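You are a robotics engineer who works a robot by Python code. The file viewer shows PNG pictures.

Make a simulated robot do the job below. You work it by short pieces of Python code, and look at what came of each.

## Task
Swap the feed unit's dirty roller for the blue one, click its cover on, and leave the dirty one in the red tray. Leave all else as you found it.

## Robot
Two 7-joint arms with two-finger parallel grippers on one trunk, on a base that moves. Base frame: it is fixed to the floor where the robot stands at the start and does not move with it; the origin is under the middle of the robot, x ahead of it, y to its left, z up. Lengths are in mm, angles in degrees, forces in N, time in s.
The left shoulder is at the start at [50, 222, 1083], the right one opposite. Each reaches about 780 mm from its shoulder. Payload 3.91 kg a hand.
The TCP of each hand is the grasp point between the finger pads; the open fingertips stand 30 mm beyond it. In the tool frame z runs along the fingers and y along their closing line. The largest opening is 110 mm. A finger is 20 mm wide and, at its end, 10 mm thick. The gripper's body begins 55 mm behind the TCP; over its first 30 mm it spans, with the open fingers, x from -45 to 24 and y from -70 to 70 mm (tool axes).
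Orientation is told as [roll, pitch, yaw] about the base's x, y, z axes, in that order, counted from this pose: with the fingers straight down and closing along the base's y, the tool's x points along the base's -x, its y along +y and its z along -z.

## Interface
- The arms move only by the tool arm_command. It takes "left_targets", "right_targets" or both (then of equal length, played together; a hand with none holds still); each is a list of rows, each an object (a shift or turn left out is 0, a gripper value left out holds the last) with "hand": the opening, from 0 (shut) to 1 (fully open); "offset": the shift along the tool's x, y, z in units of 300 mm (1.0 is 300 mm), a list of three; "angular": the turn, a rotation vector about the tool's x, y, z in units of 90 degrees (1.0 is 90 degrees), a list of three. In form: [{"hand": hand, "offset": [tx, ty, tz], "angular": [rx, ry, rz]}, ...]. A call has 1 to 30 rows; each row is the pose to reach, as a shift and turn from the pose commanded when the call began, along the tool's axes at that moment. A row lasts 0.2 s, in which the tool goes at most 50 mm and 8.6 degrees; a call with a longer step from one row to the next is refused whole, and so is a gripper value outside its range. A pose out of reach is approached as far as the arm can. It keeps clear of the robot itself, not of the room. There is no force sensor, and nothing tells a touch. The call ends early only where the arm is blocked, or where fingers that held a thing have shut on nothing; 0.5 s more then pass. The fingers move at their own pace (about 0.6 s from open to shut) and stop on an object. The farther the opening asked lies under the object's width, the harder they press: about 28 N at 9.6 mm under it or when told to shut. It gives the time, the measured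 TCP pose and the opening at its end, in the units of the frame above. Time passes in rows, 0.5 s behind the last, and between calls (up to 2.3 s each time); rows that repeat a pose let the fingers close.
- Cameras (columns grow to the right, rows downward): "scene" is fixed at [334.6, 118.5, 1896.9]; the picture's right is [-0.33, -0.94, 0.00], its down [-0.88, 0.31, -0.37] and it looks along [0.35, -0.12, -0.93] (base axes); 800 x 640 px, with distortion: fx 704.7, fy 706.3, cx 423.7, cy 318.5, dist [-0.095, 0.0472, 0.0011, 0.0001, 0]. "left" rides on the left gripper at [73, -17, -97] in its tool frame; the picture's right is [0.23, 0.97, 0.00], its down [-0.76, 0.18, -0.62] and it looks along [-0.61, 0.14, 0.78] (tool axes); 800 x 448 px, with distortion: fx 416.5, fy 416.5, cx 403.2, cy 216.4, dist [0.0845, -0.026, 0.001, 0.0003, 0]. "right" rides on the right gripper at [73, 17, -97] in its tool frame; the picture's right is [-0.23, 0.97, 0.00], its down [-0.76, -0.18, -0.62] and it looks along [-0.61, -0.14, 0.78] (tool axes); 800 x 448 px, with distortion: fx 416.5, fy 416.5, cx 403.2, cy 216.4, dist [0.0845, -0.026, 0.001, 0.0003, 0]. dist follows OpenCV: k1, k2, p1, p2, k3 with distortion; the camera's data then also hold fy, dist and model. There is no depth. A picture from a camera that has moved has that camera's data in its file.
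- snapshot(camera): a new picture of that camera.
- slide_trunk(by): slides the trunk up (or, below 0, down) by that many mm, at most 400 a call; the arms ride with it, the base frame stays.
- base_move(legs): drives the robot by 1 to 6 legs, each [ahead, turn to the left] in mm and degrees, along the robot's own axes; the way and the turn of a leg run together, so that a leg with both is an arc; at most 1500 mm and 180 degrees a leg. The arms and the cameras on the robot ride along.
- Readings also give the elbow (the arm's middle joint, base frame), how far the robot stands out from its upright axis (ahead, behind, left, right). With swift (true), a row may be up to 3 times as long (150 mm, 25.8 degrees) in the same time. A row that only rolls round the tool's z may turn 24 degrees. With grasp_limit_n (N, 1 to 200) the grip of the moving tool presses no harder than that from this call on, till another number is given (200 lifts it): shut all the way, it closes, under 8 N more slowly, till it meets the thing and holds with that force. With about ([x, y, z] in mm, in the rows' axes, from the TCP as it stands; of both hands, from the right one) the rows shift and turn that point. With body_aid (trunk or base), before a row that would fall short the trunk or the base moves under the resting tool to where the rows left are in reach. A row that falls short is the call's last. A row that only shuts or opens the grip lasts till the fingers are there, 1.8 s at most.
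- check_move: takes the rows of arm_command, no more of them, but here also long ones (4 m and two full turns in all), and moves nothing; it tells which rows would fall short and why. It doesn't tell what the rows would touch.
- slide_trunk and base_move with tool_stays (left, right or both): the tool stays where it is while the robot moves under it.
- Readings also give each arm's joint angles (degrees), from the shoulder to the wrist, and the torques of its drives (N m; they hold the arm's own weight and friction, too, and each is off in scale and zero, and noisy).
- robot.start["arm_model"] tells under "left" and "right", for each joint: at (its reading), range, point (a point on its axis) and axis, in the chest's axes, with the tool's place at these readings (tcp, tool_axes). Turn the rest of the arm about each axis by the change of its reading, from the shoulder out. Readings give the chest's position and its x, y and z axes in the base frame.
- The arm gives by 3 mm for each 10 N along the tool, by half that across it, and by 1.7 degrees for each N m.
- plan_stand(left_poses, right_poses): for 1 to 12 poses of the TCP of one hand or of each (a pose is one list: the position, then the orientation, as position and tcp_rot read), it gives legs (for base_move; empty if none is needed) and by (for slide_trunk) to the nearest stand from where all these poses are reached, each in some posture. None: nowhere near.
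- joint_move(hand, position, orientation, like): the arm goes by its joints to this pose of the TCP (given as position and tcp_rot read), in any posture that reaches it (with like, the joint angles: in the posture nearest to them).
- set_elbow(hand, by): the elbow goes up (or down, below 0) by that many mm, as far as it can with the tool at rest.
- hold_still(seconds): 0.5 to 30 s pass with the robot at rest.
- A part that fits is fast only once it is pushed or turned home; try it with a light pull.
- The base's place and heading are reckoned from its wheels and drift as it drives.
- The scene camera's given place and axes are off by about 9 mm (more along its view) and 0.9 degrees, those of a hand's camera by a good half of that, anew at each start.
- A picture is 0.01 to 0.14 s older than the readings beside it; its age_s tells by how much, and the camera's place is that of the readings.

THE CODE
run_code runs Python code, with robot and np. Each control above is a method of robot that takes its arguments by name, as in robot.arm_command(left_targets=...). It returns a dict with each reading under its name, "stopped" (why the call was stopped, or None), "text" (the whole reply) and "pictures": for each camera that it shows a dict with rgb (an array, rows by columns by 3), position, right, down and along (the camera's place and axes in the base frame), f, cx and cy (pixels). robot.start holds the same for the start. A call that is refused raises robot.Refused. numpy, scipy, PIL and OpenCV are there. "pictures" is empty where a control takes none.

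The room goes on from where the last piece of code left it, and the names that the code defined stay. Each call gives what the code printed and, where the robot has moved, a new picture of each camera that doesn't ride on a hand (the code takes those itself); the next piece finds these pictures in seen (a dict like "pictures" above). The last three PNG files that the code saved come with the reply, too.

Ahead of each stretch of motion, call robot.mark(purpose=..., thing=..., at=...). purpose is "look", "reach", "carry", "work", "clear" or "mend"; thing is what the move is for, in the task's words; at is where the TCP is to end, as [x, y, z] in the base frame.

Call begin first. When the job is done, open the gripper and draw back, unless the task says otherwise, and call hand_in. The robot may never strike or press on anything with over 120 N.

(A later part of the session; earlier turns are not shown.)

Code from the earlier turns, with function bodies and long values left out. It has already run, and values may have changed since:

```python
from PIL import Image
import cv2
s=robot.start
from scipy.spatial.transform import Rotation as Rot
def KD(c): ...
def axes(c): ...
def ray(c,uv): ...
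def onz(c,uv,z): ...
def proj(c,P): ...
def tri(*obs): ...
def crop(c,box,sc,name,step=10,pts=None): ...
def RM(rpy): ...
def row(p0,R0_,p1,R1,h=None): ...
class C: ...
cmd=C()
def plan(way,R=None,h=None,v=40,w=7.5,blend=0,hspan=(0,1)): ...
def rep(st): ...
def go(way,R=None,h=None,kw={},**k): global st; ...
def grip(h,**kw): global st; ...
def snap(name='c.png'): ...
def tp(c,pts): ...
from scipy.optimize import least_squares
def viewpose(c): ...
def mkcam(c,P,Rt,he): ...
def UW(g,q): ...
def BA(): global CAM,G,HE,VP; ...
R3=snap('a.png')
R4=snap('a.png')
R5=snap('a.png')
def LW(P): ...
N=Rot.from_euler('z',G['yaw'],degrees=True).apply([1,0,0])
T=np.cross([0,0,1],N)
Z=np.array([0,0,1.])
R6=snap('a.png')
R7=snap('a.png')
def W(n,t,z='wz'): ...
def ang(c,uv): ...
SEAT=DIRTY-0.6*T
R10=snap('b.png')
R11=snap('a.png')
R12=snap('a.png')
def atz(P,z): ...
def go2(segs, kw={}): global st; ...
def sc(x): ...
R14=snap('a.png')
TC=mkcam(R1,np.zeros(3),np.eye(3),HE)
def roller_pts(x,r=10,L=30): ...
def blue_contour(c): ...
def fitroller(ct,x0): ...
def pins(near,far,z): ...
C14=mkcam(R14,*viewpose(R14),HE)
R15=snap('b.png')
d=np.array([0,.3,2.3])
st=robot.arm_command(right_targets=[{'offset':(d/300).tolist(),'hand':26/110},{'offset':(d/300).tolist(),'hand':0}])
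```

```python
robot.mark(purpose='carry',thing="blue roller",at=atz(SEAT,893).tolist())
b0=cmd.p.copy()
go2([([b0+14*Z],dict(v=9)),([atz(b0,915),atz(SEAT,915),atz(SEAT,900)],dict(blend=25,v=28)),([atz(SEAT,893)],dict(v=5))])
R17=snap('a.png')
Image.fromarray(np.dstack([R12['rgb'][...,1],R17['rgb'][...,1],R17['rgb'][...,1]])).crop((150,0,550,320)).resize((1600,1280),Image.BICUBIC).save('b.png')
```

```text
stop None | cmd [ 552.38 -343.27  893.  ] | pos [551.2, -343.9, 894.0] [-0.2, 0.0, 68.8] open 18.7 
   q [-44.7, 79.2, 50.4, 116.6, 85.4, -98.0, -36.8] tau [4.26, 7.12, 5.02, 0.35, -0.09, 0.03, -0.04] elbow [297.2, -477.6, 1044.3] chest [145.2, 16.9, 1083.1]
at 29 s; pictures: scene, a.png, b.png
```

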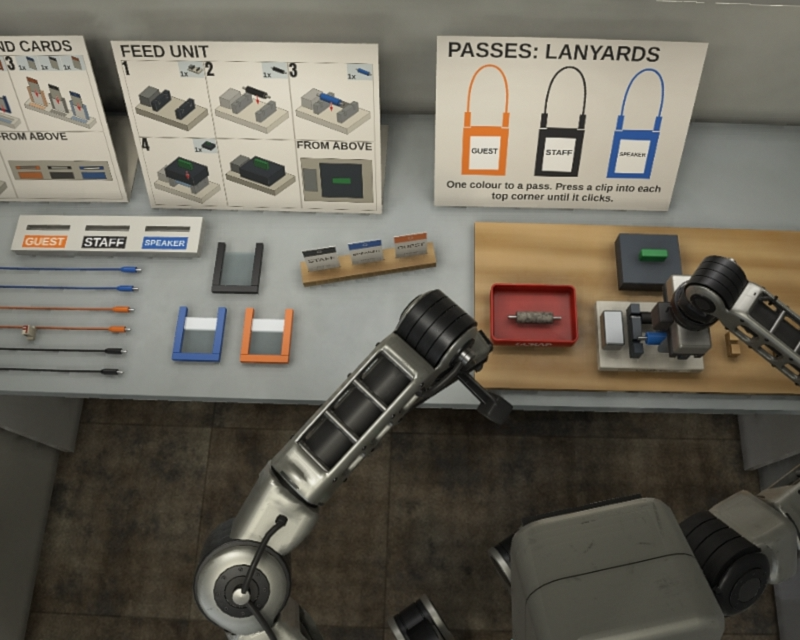

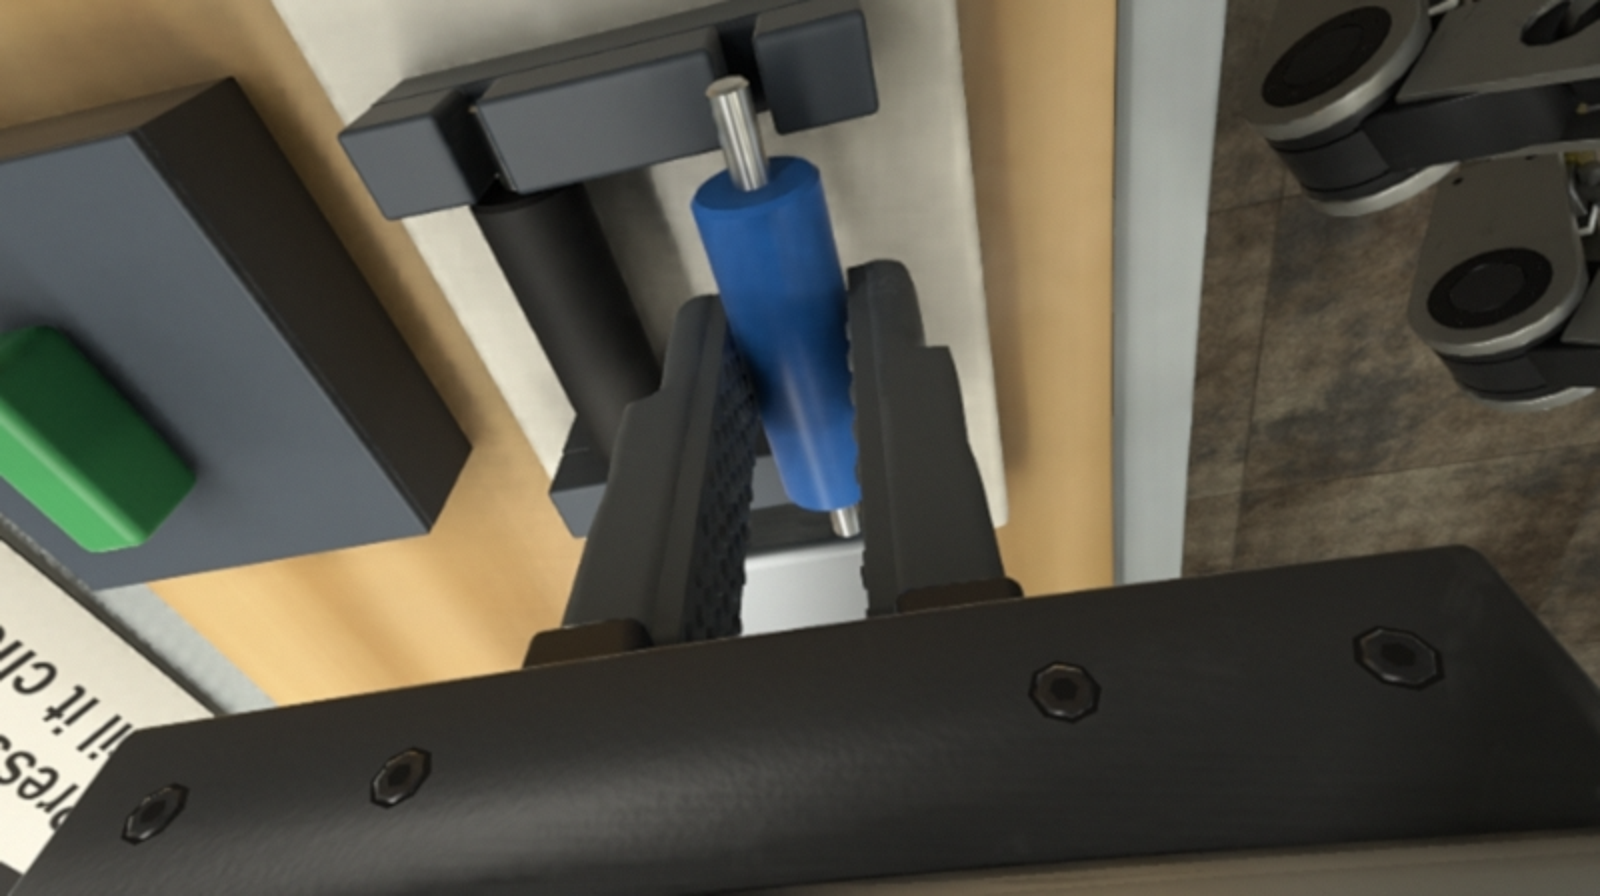

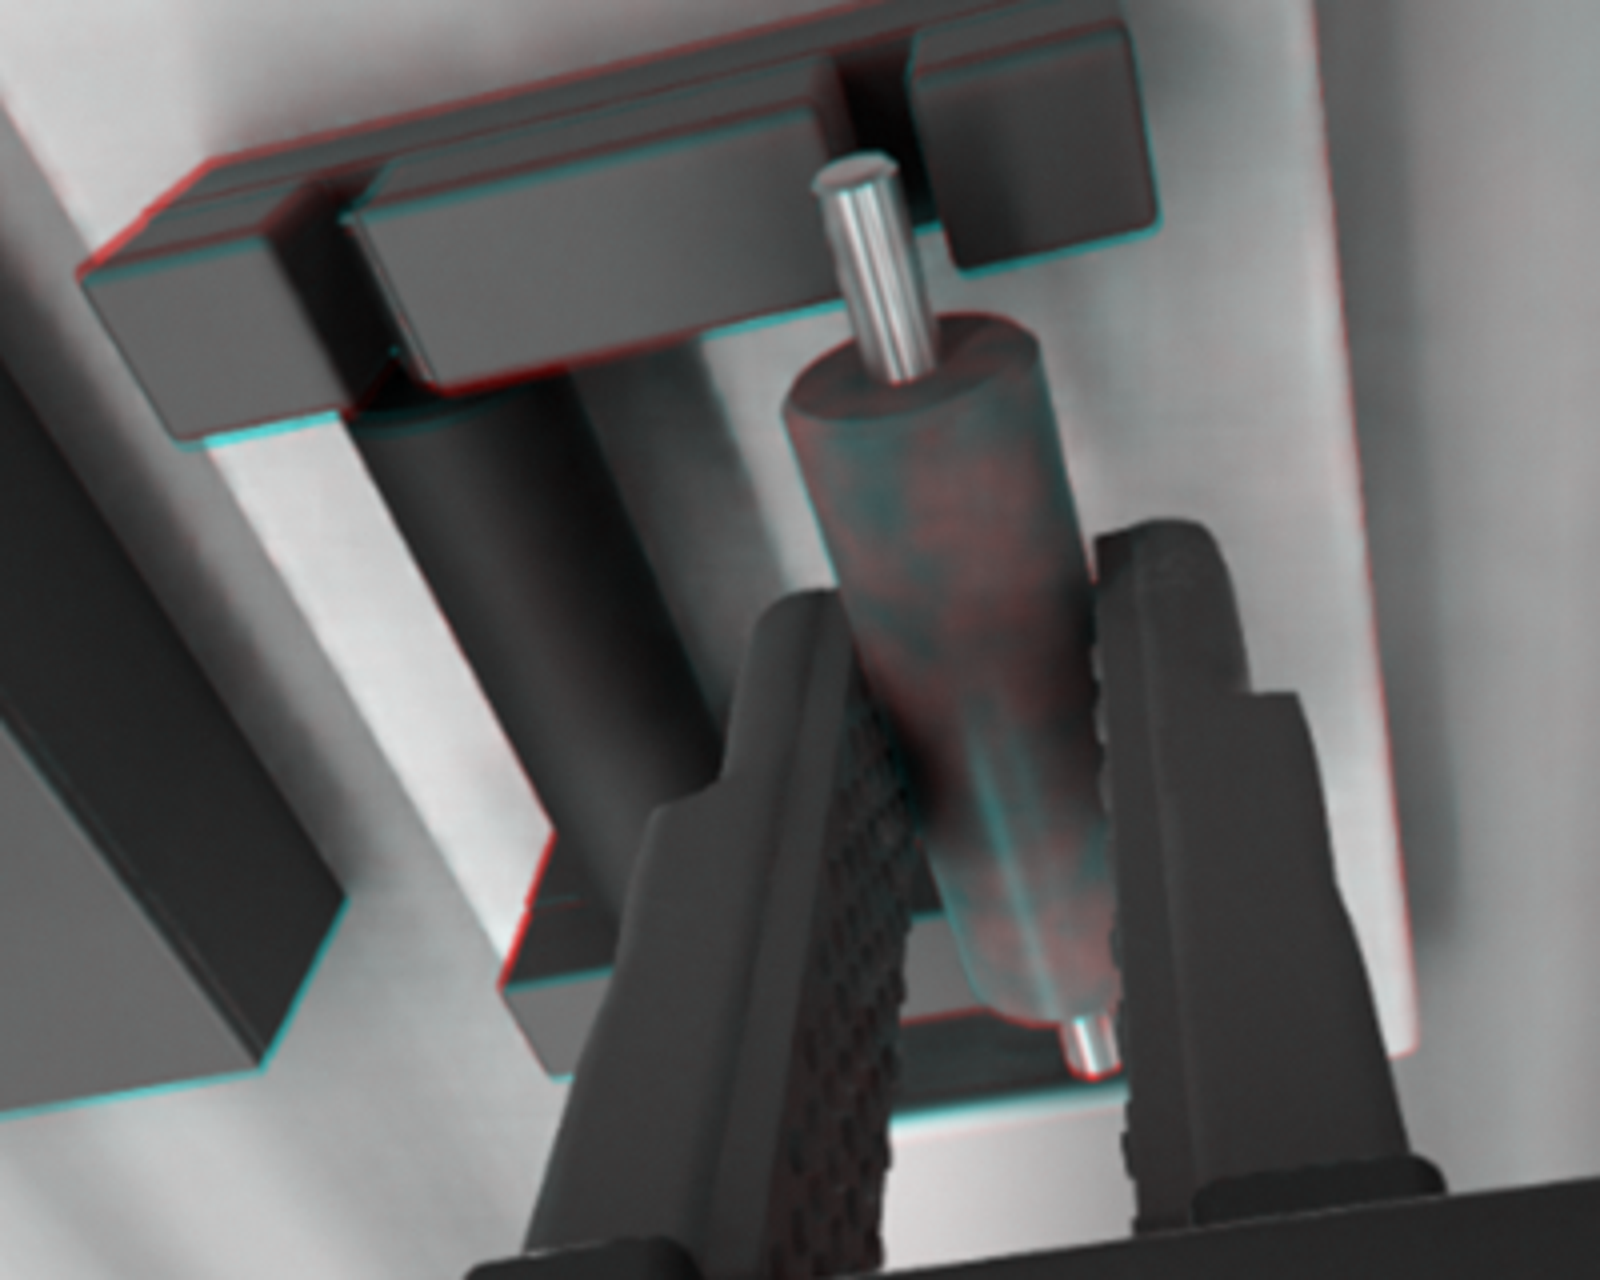

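```python
robot.mark(purpose='work',thing="blue roller",at=atz(SEAT,869).tolist())
go([atz(SEAT,863)],v=5)
R18=snap('a.png')
def ov(a,b,name='b.png',box=(150,0,550,320)):
    Image.fromarray(np.dstack([a['rgb'][...,1],b['rgb'][...,1],b['rgb'][...,1]])).crop(box).resize(((box[2]-box[0])*3,(box[3]-box[1])*3),Image.BICUBIC).save(name)
ov(R11,R18)
```

```text
stop None | cmd [ 552.38 -343.27  863.  ] | pos [550.9, -343.2, 870.8] [-0.3, 0.2, 68.9] open 18.8 
   q [-45.9, 78.8, 46.8, 116.4, 82.9, -93.6, -37.1] tau [1.21, 5.73, 0.71, 0.07, -0.05, 0.79, -0.02] elbow [297.9, -478.4, 1044.0] chest [143.7, 18.0, 1082.2]
at 31 s; pictures: scene, a.png, b.png
```

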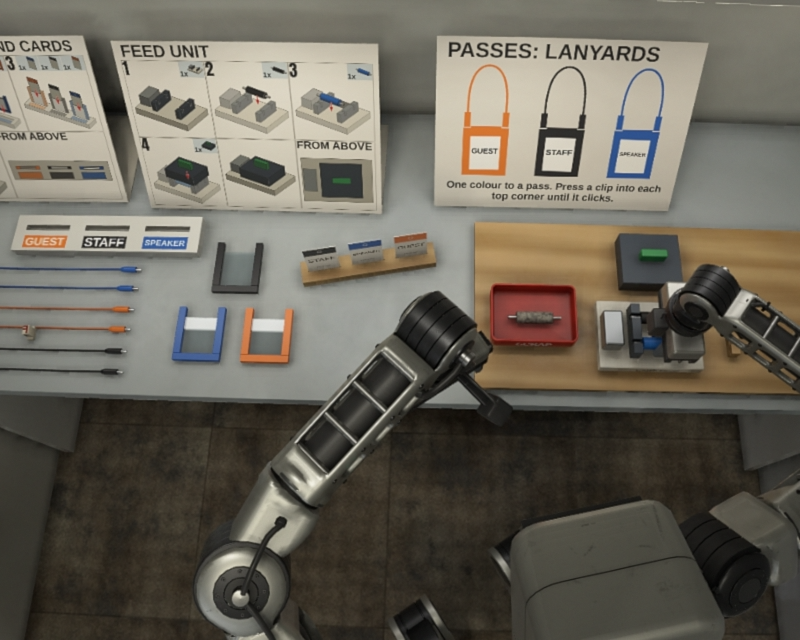

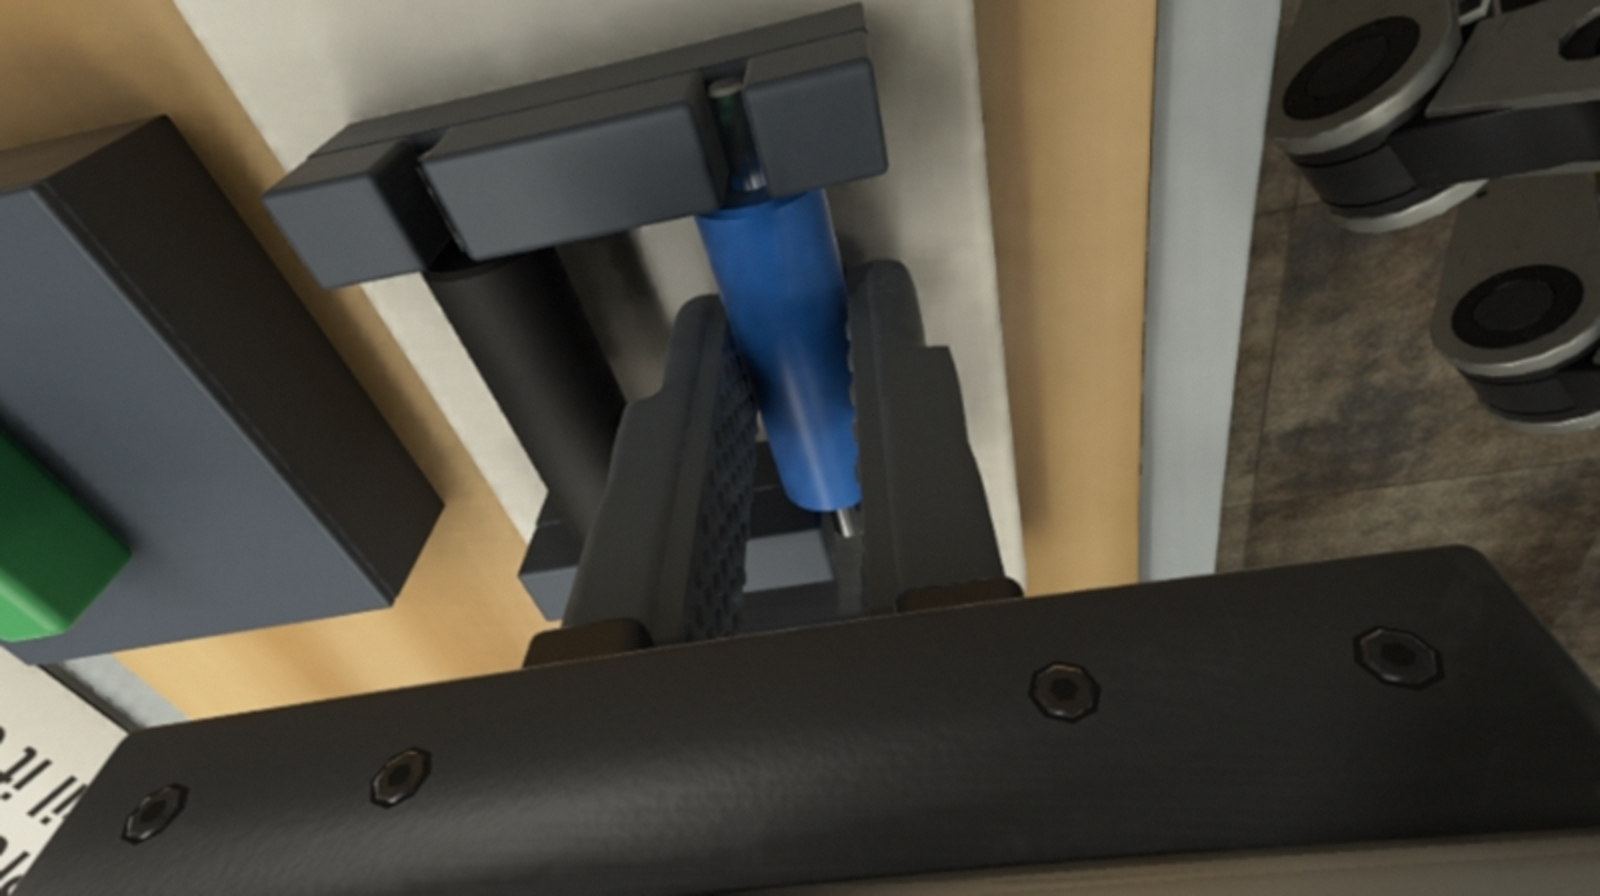

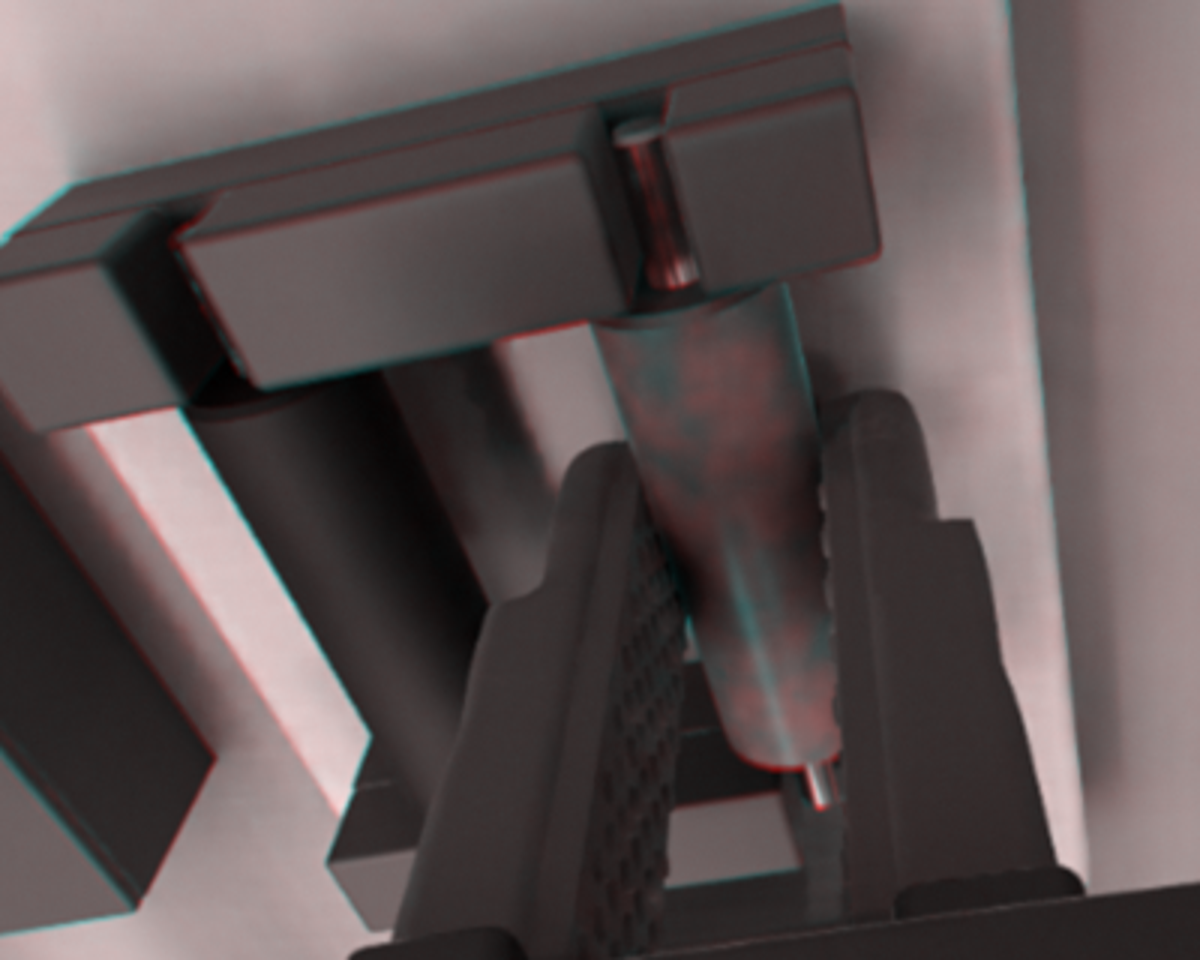

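```python
robot.mark(purpose='work',thing="blue roller",at=atz(SEAT,872.3).tolist())
go([atz(SEAT,872.3)],v=4)
R19=snap('a.png')
ov(R18,R19)
def track(a,b,pts,win=21):
    g=lambda c:cv2.cvtColor(c['rgb'],cv2.COLOR_RGB2GRAY).astype(np.float32)
    A,B=g(a),g(b);B=np.clip(B*A[:280].mean()/B[:280].mean(),0,255)
    p0=np.array(pts,np.float32).reshape(-1,1,2)
    p1,_,_=cv2.calcOpticalFlowPyrLK(A.astype(np.uint8),B.astype(np.uint8),p0,None,winSize=(win,win),maxLevel=2)
    return p1[:,0]
def relmove(a,b,PW):
    P,Rt=viewpose(a);ca=mkcam(a,P,Rt,HE);u0=proj(ca,PW);u1=track(a,b,u0)
    f=lambda x:np.r_[(proj(mkcam(a,P+x[:3],Rot.from_rotvec(np.radians(x[3:])).as_matrix()@Rt,HE),PW)-u1).ravel()/.2,x[3:]/.3]
    o=least_squares(f,np.zeros(6),loss='soft_l1');return np.array([o.x[:3]@N,o.x[:3]@T,o.x[2]]),o.x[3:],np.std(o.fun)
PW=[UW(G,q) for q in [(41.5,-45.5,858.4),(41.5,-31.2,858.4),(-41.5,-31.2,858.4),(41.5,-45.5,829.7),(41.5,32.2,858.4),(84.7,-49.8,809.8),(84.7,49.8,809.8),(84.7,49.8,843.2),(-41.5,-45.5,858.4)]]
print(relmove(R18,R19,PW));print(relmove(R11,R19,PW));print(relmove(R11,R18,PW))
```

```text
stop None | cmd [ 552.38 -343.27  872.3 ] | pos [550.8, -343.6, 872.6] [-0.1, 0.1, 68.9] open 18.7 
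   q [-45.5, 78.8, 47.1, 116.5, 83.3, -94.4, -37.1] tau [4.83, 7.16, 5.06, 0.84, 0.09, -0.06, 0.04] elbow [294.0, -477.7, 1042.3] chest [145.7, 16.7, 1081.5]
(array([0.09, 0.06, 1.2 ]), array([ 0.01,  0.08, -0.07]), np.float64(1.6632564000827128))
(array([-0.02, -0.62,  1.63]), array([-0.13, -0.21,  0.09]), np.float64(1.1553395387195162))
(array([-0.09, -0.66,  0.35]), array([-0.15, -0.31,  0.16]), np.float64(0.9916023667633634))
at 31 s; pictures: scene, a.png, b.png
```

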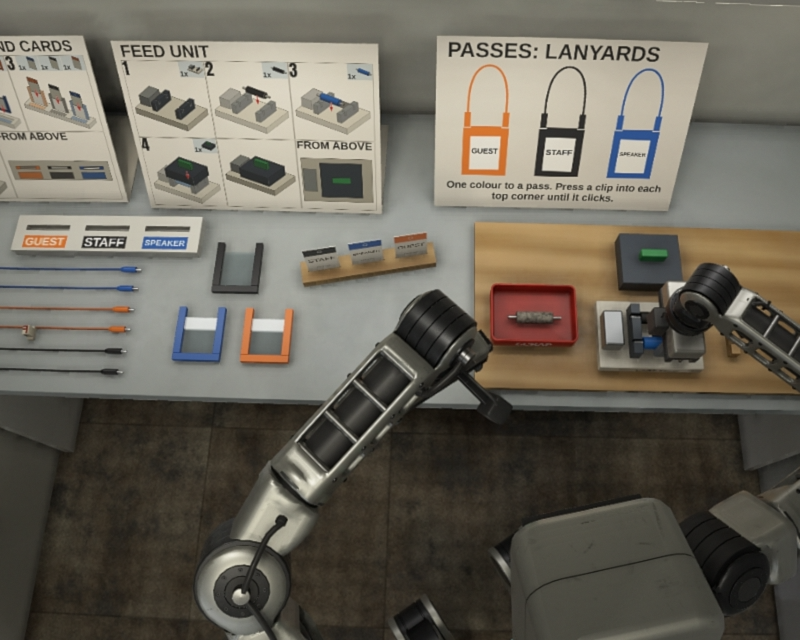

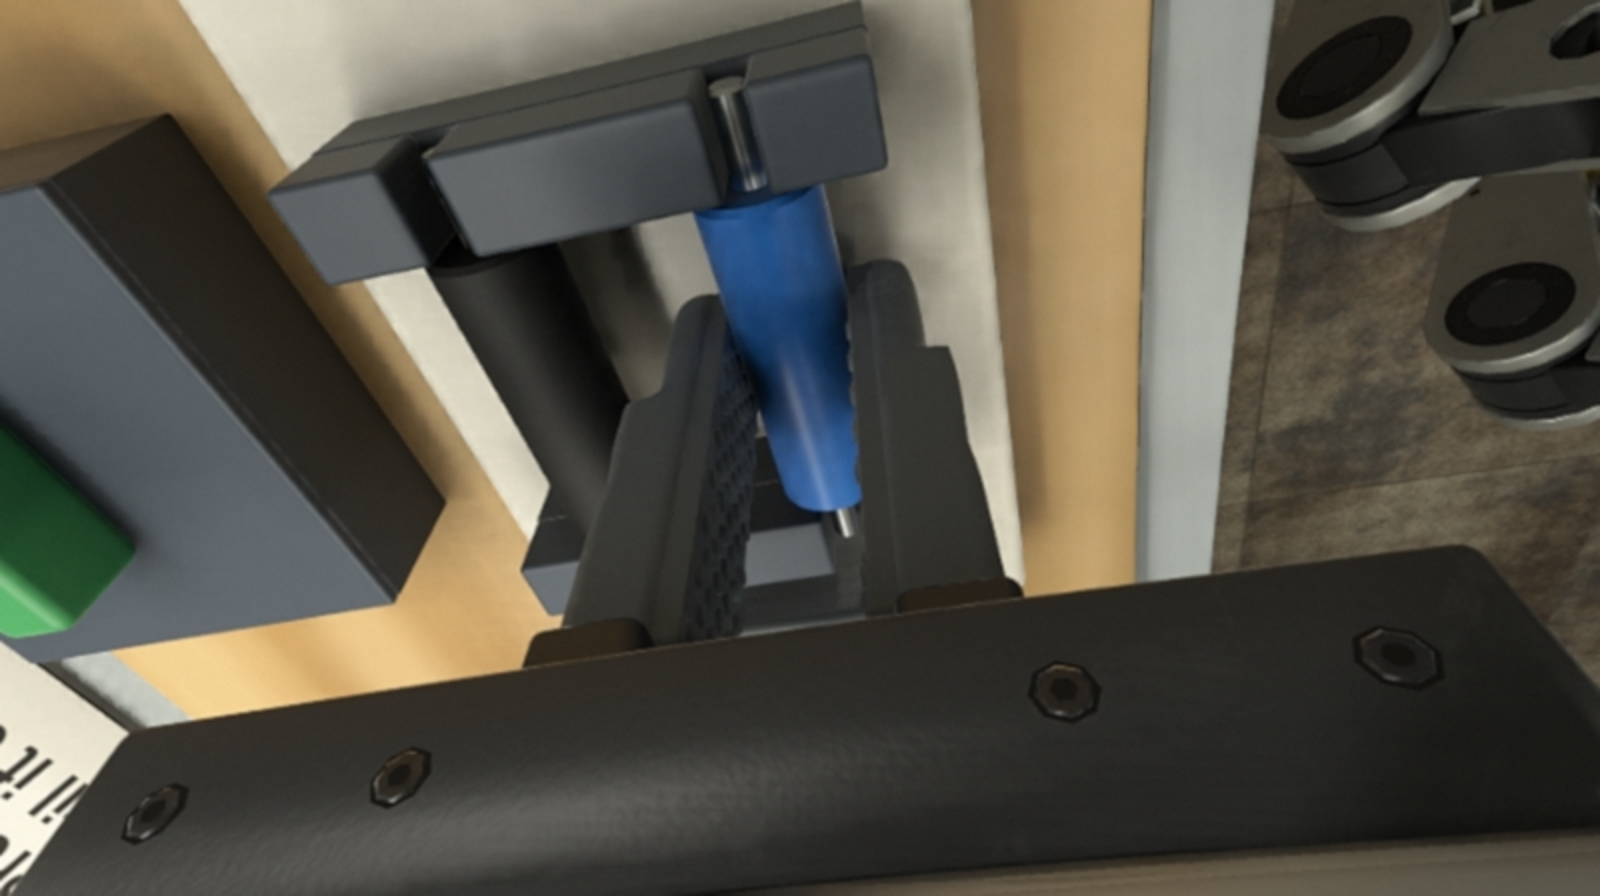

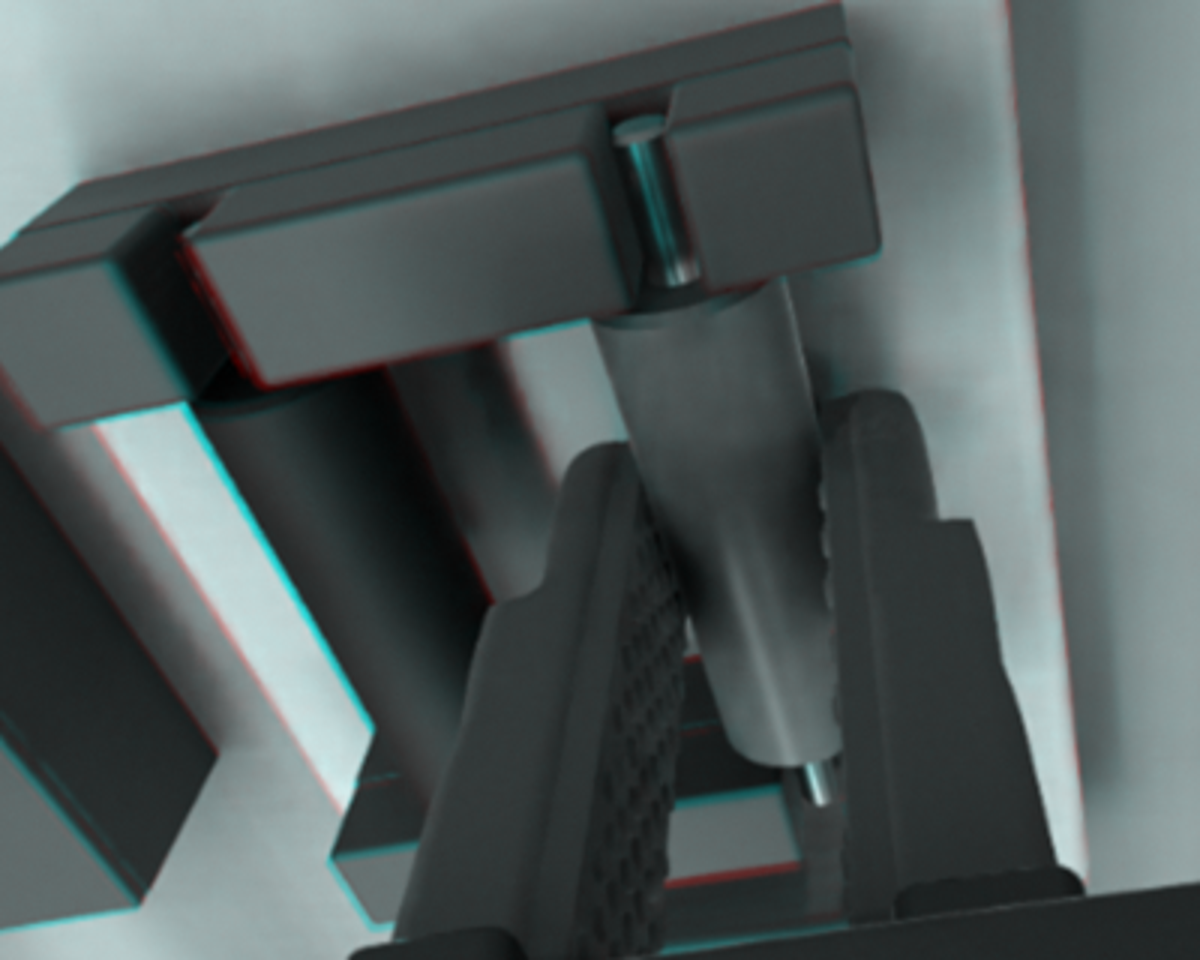

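```python
go([atz(SEAT,874.8)],v=3.1)
R20=snap('a.png')
print(relmove(R18,R20,PW));print(relmove(R11,R20,PW));print(relmove(R10,R11,PW))
print([ (viewpose(c)[0]-c['cp']) for c in (R10,R11,R12,R17,R18,R19,R20)])
```

```text
stop None | cmd [ 552.38 -343.27  874.8 ] | pos [551.3, -344.7, 874.9] [-0.1, 0.0, 68.9] open 18.7 
   q [-45.3, 78.6, 47.5, 116.5, 83.5, -95.0, -37.2] tau [4.82, 7.81, 5.01, 0.94, 0.08, -0.11, 0.02] elbow [294.0, -477.7, 1042.3] chest [145.7, 16.6, 1081.7]
(array([ 0.04, -0.52,  3.31]), array([ 0.04, -0.04, -0.1 ]), np.float64(3.207182727619468))
(array([-0.09, -1.26,  3.87]), array([-0.07, -0.31,  0.07]), np.float64(2.3880106735305024))
(array([-0.05,  0.19,  0.88]), array([ 0.01, -0.02,  0.01]), np.float64(0.745410774909897))
[array([-1.59,  0.53,  0.47]), array([-1.75, -0.38,  1.71]), array([-1.51, -0.46,  0.96]), array([-1.6 , -0.68,  1.25]), array([-1.42, -0.08,  7.24]), array([-1.43, -0.16, -0.23]), array([-1.46, -1.6 ,  0.07])]
at 32 s; pictures: scene, a.png
```

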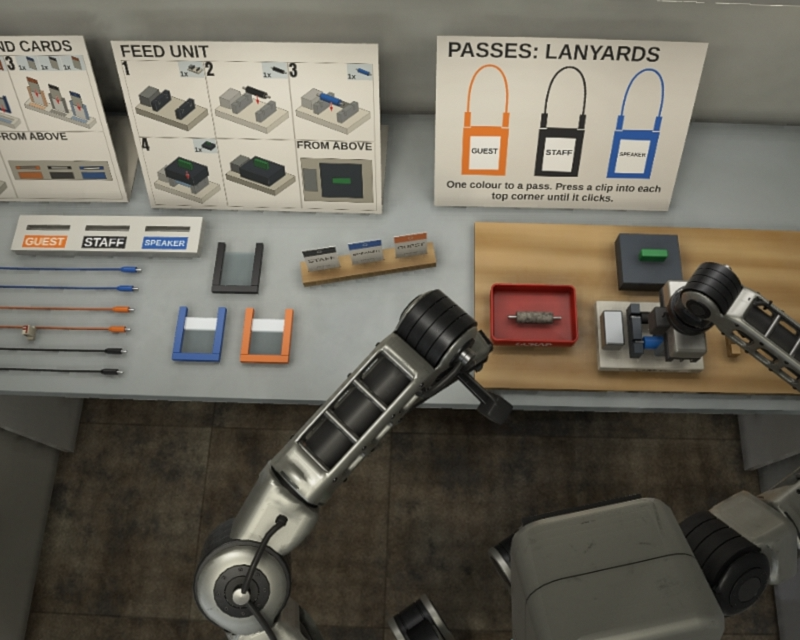

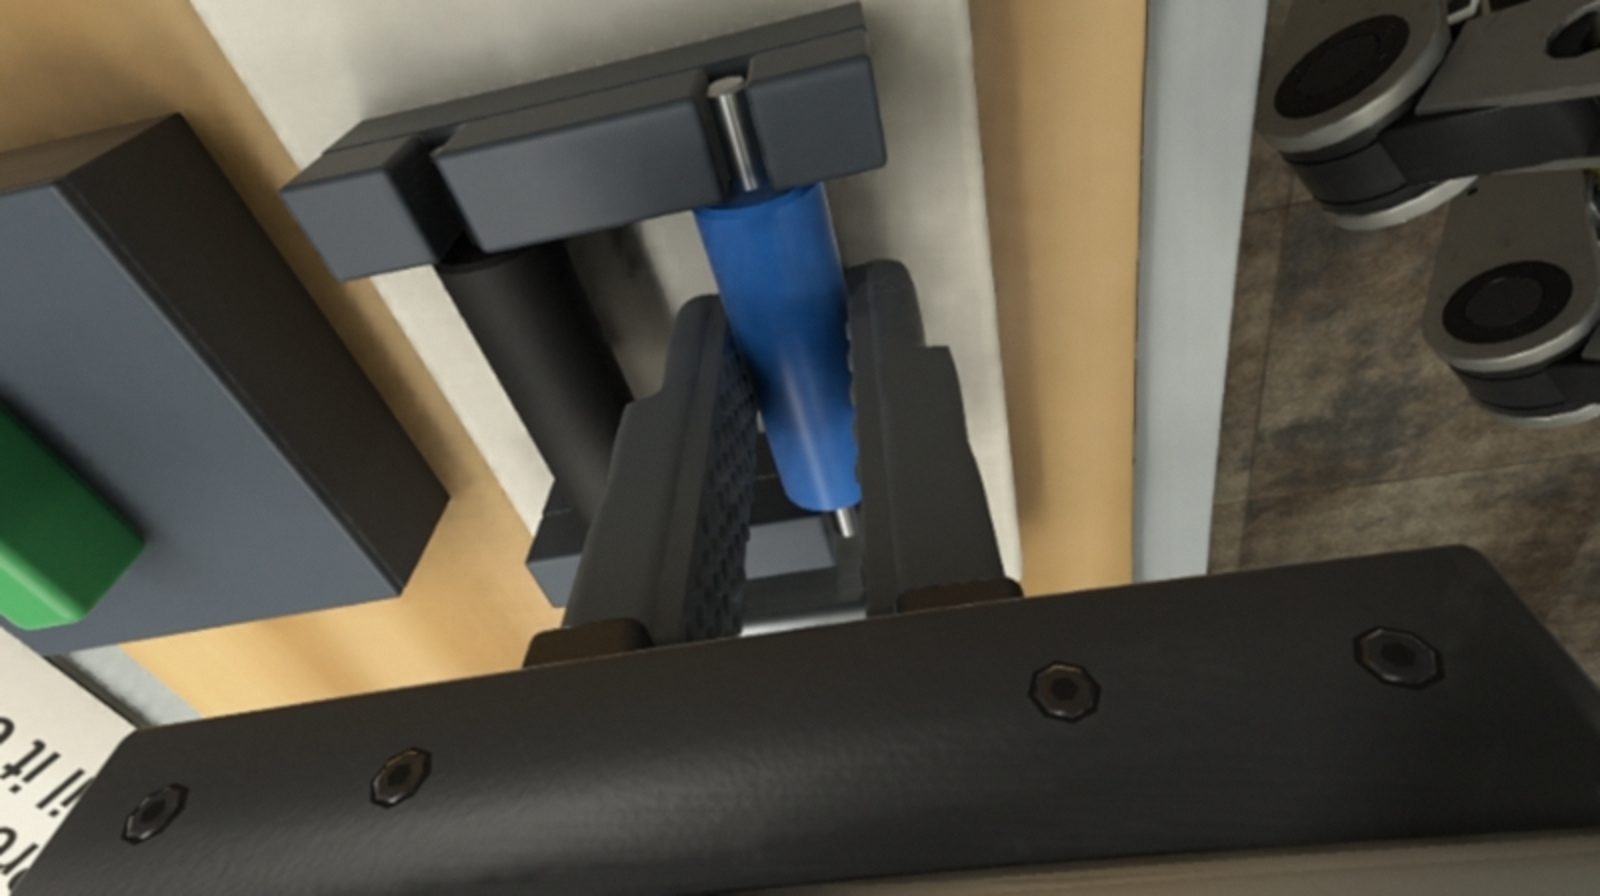

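```python
ims=[]
for c in (R10,R11,R12,R17,R18,R19,R20):
    g=(255*(c['rgb']/255.)**.6).astype(np.uint8)
    a=cv2.resize(g[28:112,346:386],None,fx=6,fy=6,interpolation=cv2.INTER_CUBIC);b=cv2.resize(g[240:295,402:442],None,fx=6,fy=6,interpolation=cv2.INTER_CUBIC)
    t=np.vstack([a,b]).copy()
    t[::30,::6]=(0,255,255);t[::6,::30]=(0,255,255);t[:,-1]=255
    ims.append(t)
Image.fromarray(np.hstack(ims)).save('a.png')
# tool force from joint torques
AM=s['arm_model']['right']
def FK(q):
    P=np.array(AM['point'],float);A=np.array(AM['axis'],float);t=np.array(AM['tcp'],float)
    for i in range(7):
        Rq=Rot.from_rotvec(A[i]*np.radians(q[i]-AM['at'][i]))
        P[i+1:]=P[i]+Rq.apply(P[i+1:]-P[i]) if i<6 else P[i+1:]
        if i<6:A[i+1:]=Rq.apply(A[i+1:])
        t=P[i]+Rq.apply(t-P[i])
    return P,A,t
def force(a,b):
    P,A,t=FK(b['right_joint angles']);J=np.cross(A,(t+[0,0,-22]-P)/1000)
    f=np.linalg.lstsq(J,np.array(b['right_joint torques'])-a['right_joint torques'],rcond=None)[0]@np.array(b['chest axes'])
    return np.array([f@N,f@T,f[2]])
for c in (R18,R19,R20):print(force(R17['st'],c['st']))
print(force(R6['st'],R7['st']),force(R3['st'],R4['st']),force(R3['st'],R5['st']),force(R10['st'],R11['st']),force(R10['st'],R12['st']))
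```

```text
[  2.41   3.88 -16.23]
[-1.2   0.74  1.56]
[-1.22  1.21  1.89]
[-3.57 -0.36 -1.02] [-0.55 -3.39  2.03] [ 0.63 -3.93  2.94] [ 0.96 -1.35  0.76] [ 1.5  -0.76 -0.46]
at 32 s; pictures: a.png
```

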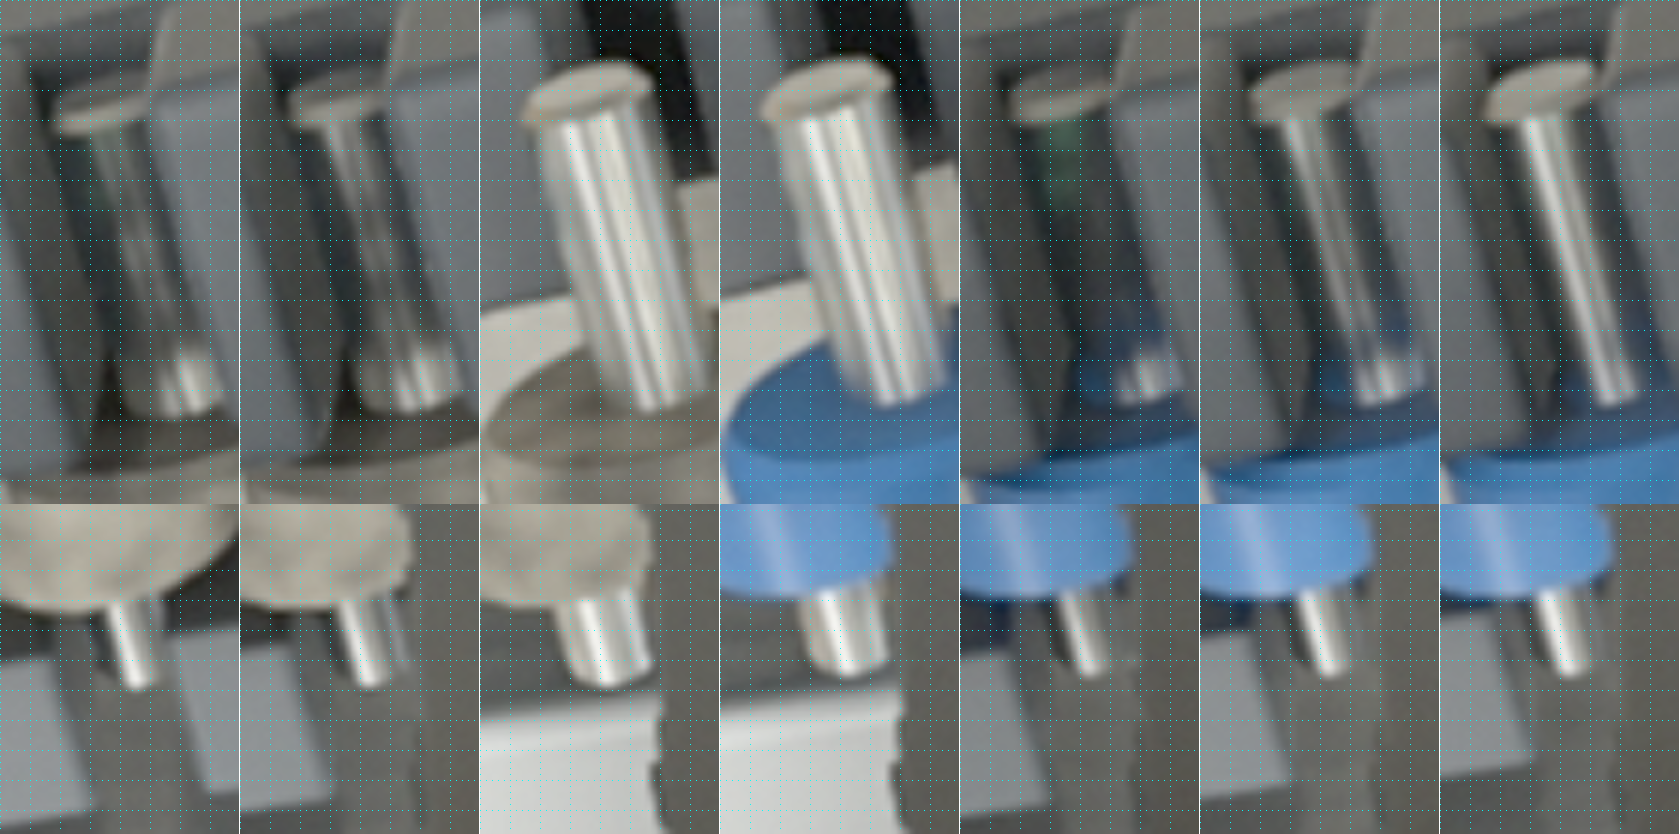

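```python
SEAT2=SEAT+0.5*T
robot.mark(purpose='work',thing="blue roller",at=atz(SEAT2,870).tolist())
go2([([atz(SEAT2,887)],dict(v=8)),([atz(SEAT2,869.5)],dict(v=5))])
R21=snap('a.png')
print(relmove(R18,R21,PW),force(R17['st'],st))
```

```text
stop None | cmd [ 552.56 -342.8   869.5 ] | pos [552.5, -344.1, 869.6] [-0.1, 0.1, 69.0] open 18.7 
   q [-45.1, 79.0, 46.2, 116.4, 83.2, -94.0, -36.9] tau [4.06, 6.59, 4.63, 0.47, -0.05, -0.15, -0.05] elbow [295.8, -478.0, 1043.4] chest [145.7, 16.7, 1081.7]
(array([ 0.36,  1.22, -0.28]), array([ 0.03,  0.15, -0.01]), np.float64(1.012548907018637)) [-0.93 -0.46 -0.55]
at 34 s; pictures: scene, a.png
```

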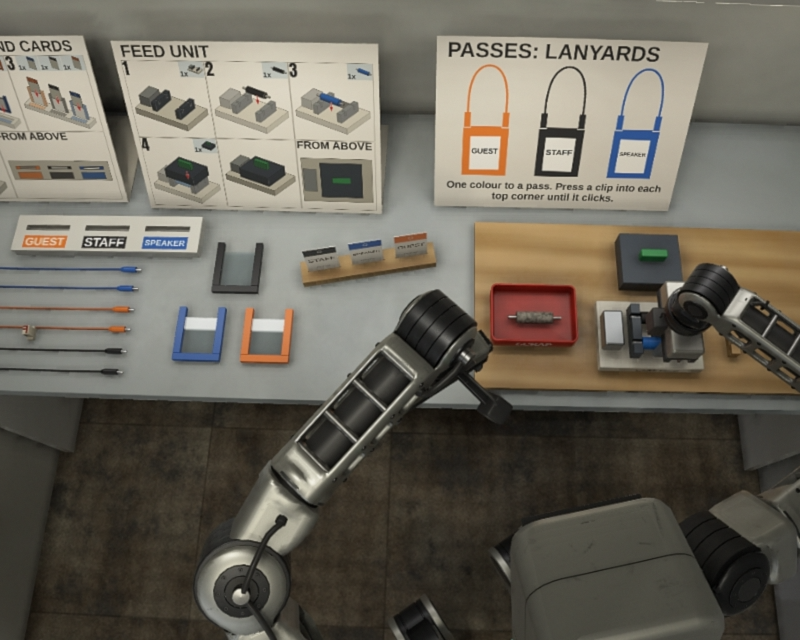

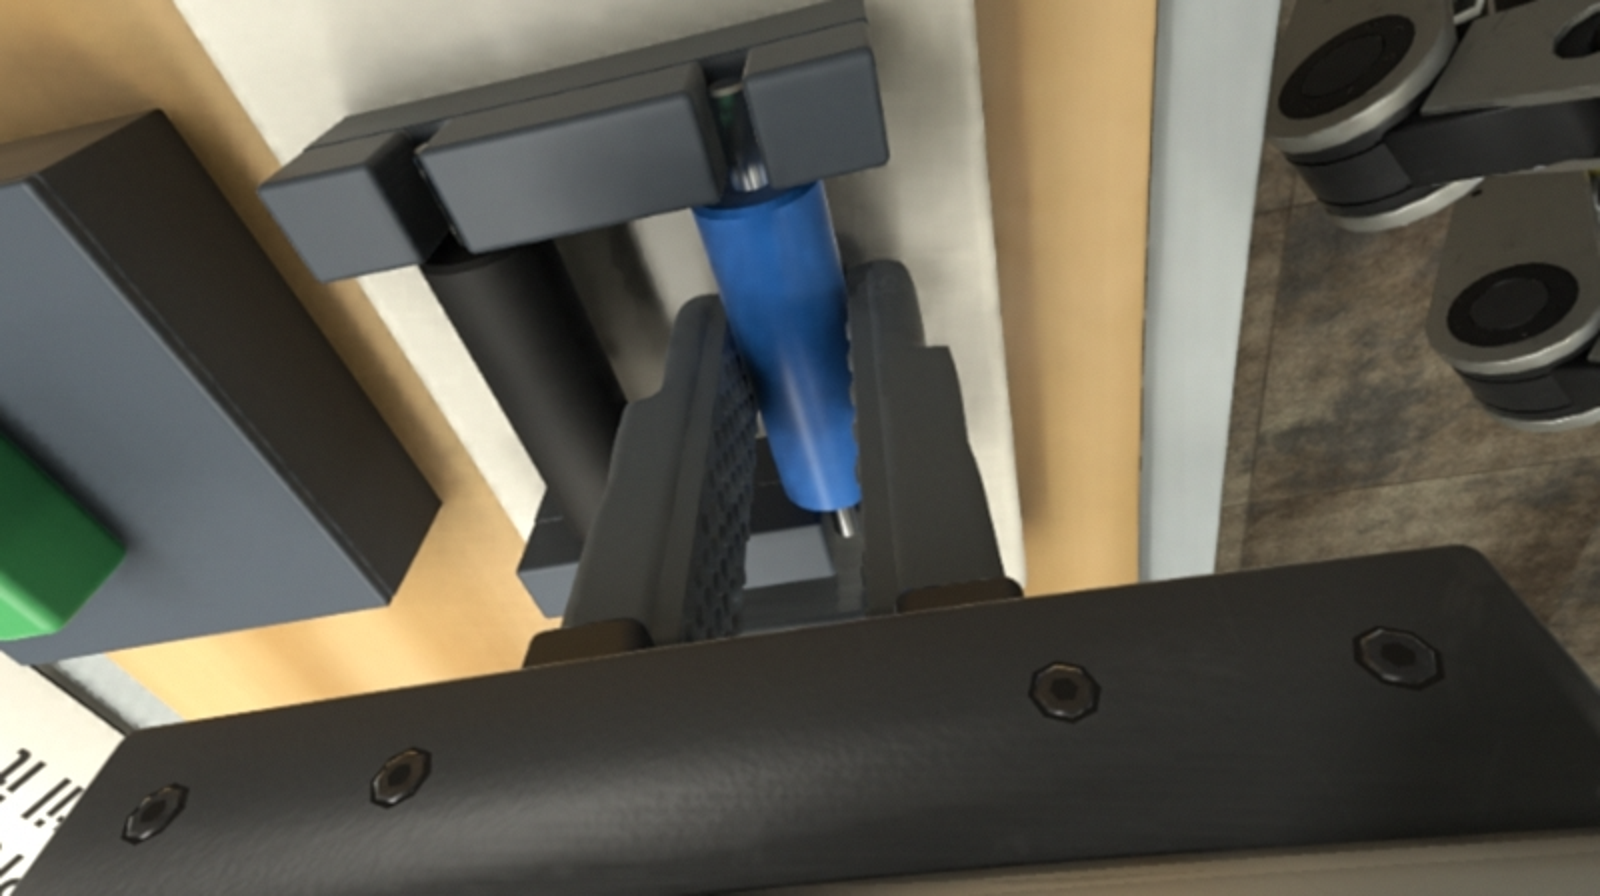

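```python
SEAT3=SEAT-0.1*T
go2([([atz(SEAT3,869.3)],dict(v=5)),([atz(SEAT3,857)],dict(v=5))])
R22=snap('a.png')
print(relmove(R18,R22,PW),force(R17['st'],st))
ov(R10,R22)
```

```text
stop None | cmd [ 552.35 -343.36  857.  ] | pos [552.3, -344.0, 869.5] [-0.7, 0.1, 69.0] open 18.8 
   q [-45.1, 78.9, 45.8, 116.3, 82.6, -93.4, -37.0] tau [-1.51, 3.95, -2.4, -0.58, -0.17, 0.87, -0.03] elbow [295.8, -478.0, 1043.4] chest [143.6, 18.1, 1083.2]
(array([ 0.19,  1.06, -0.11]), array([-0.11, -0.29,  0.05]), np.float64(0.49247095363287174)) [  3.4    3.7  -27.54]
at 35 s; pictures: scene, a.png, b.png
```

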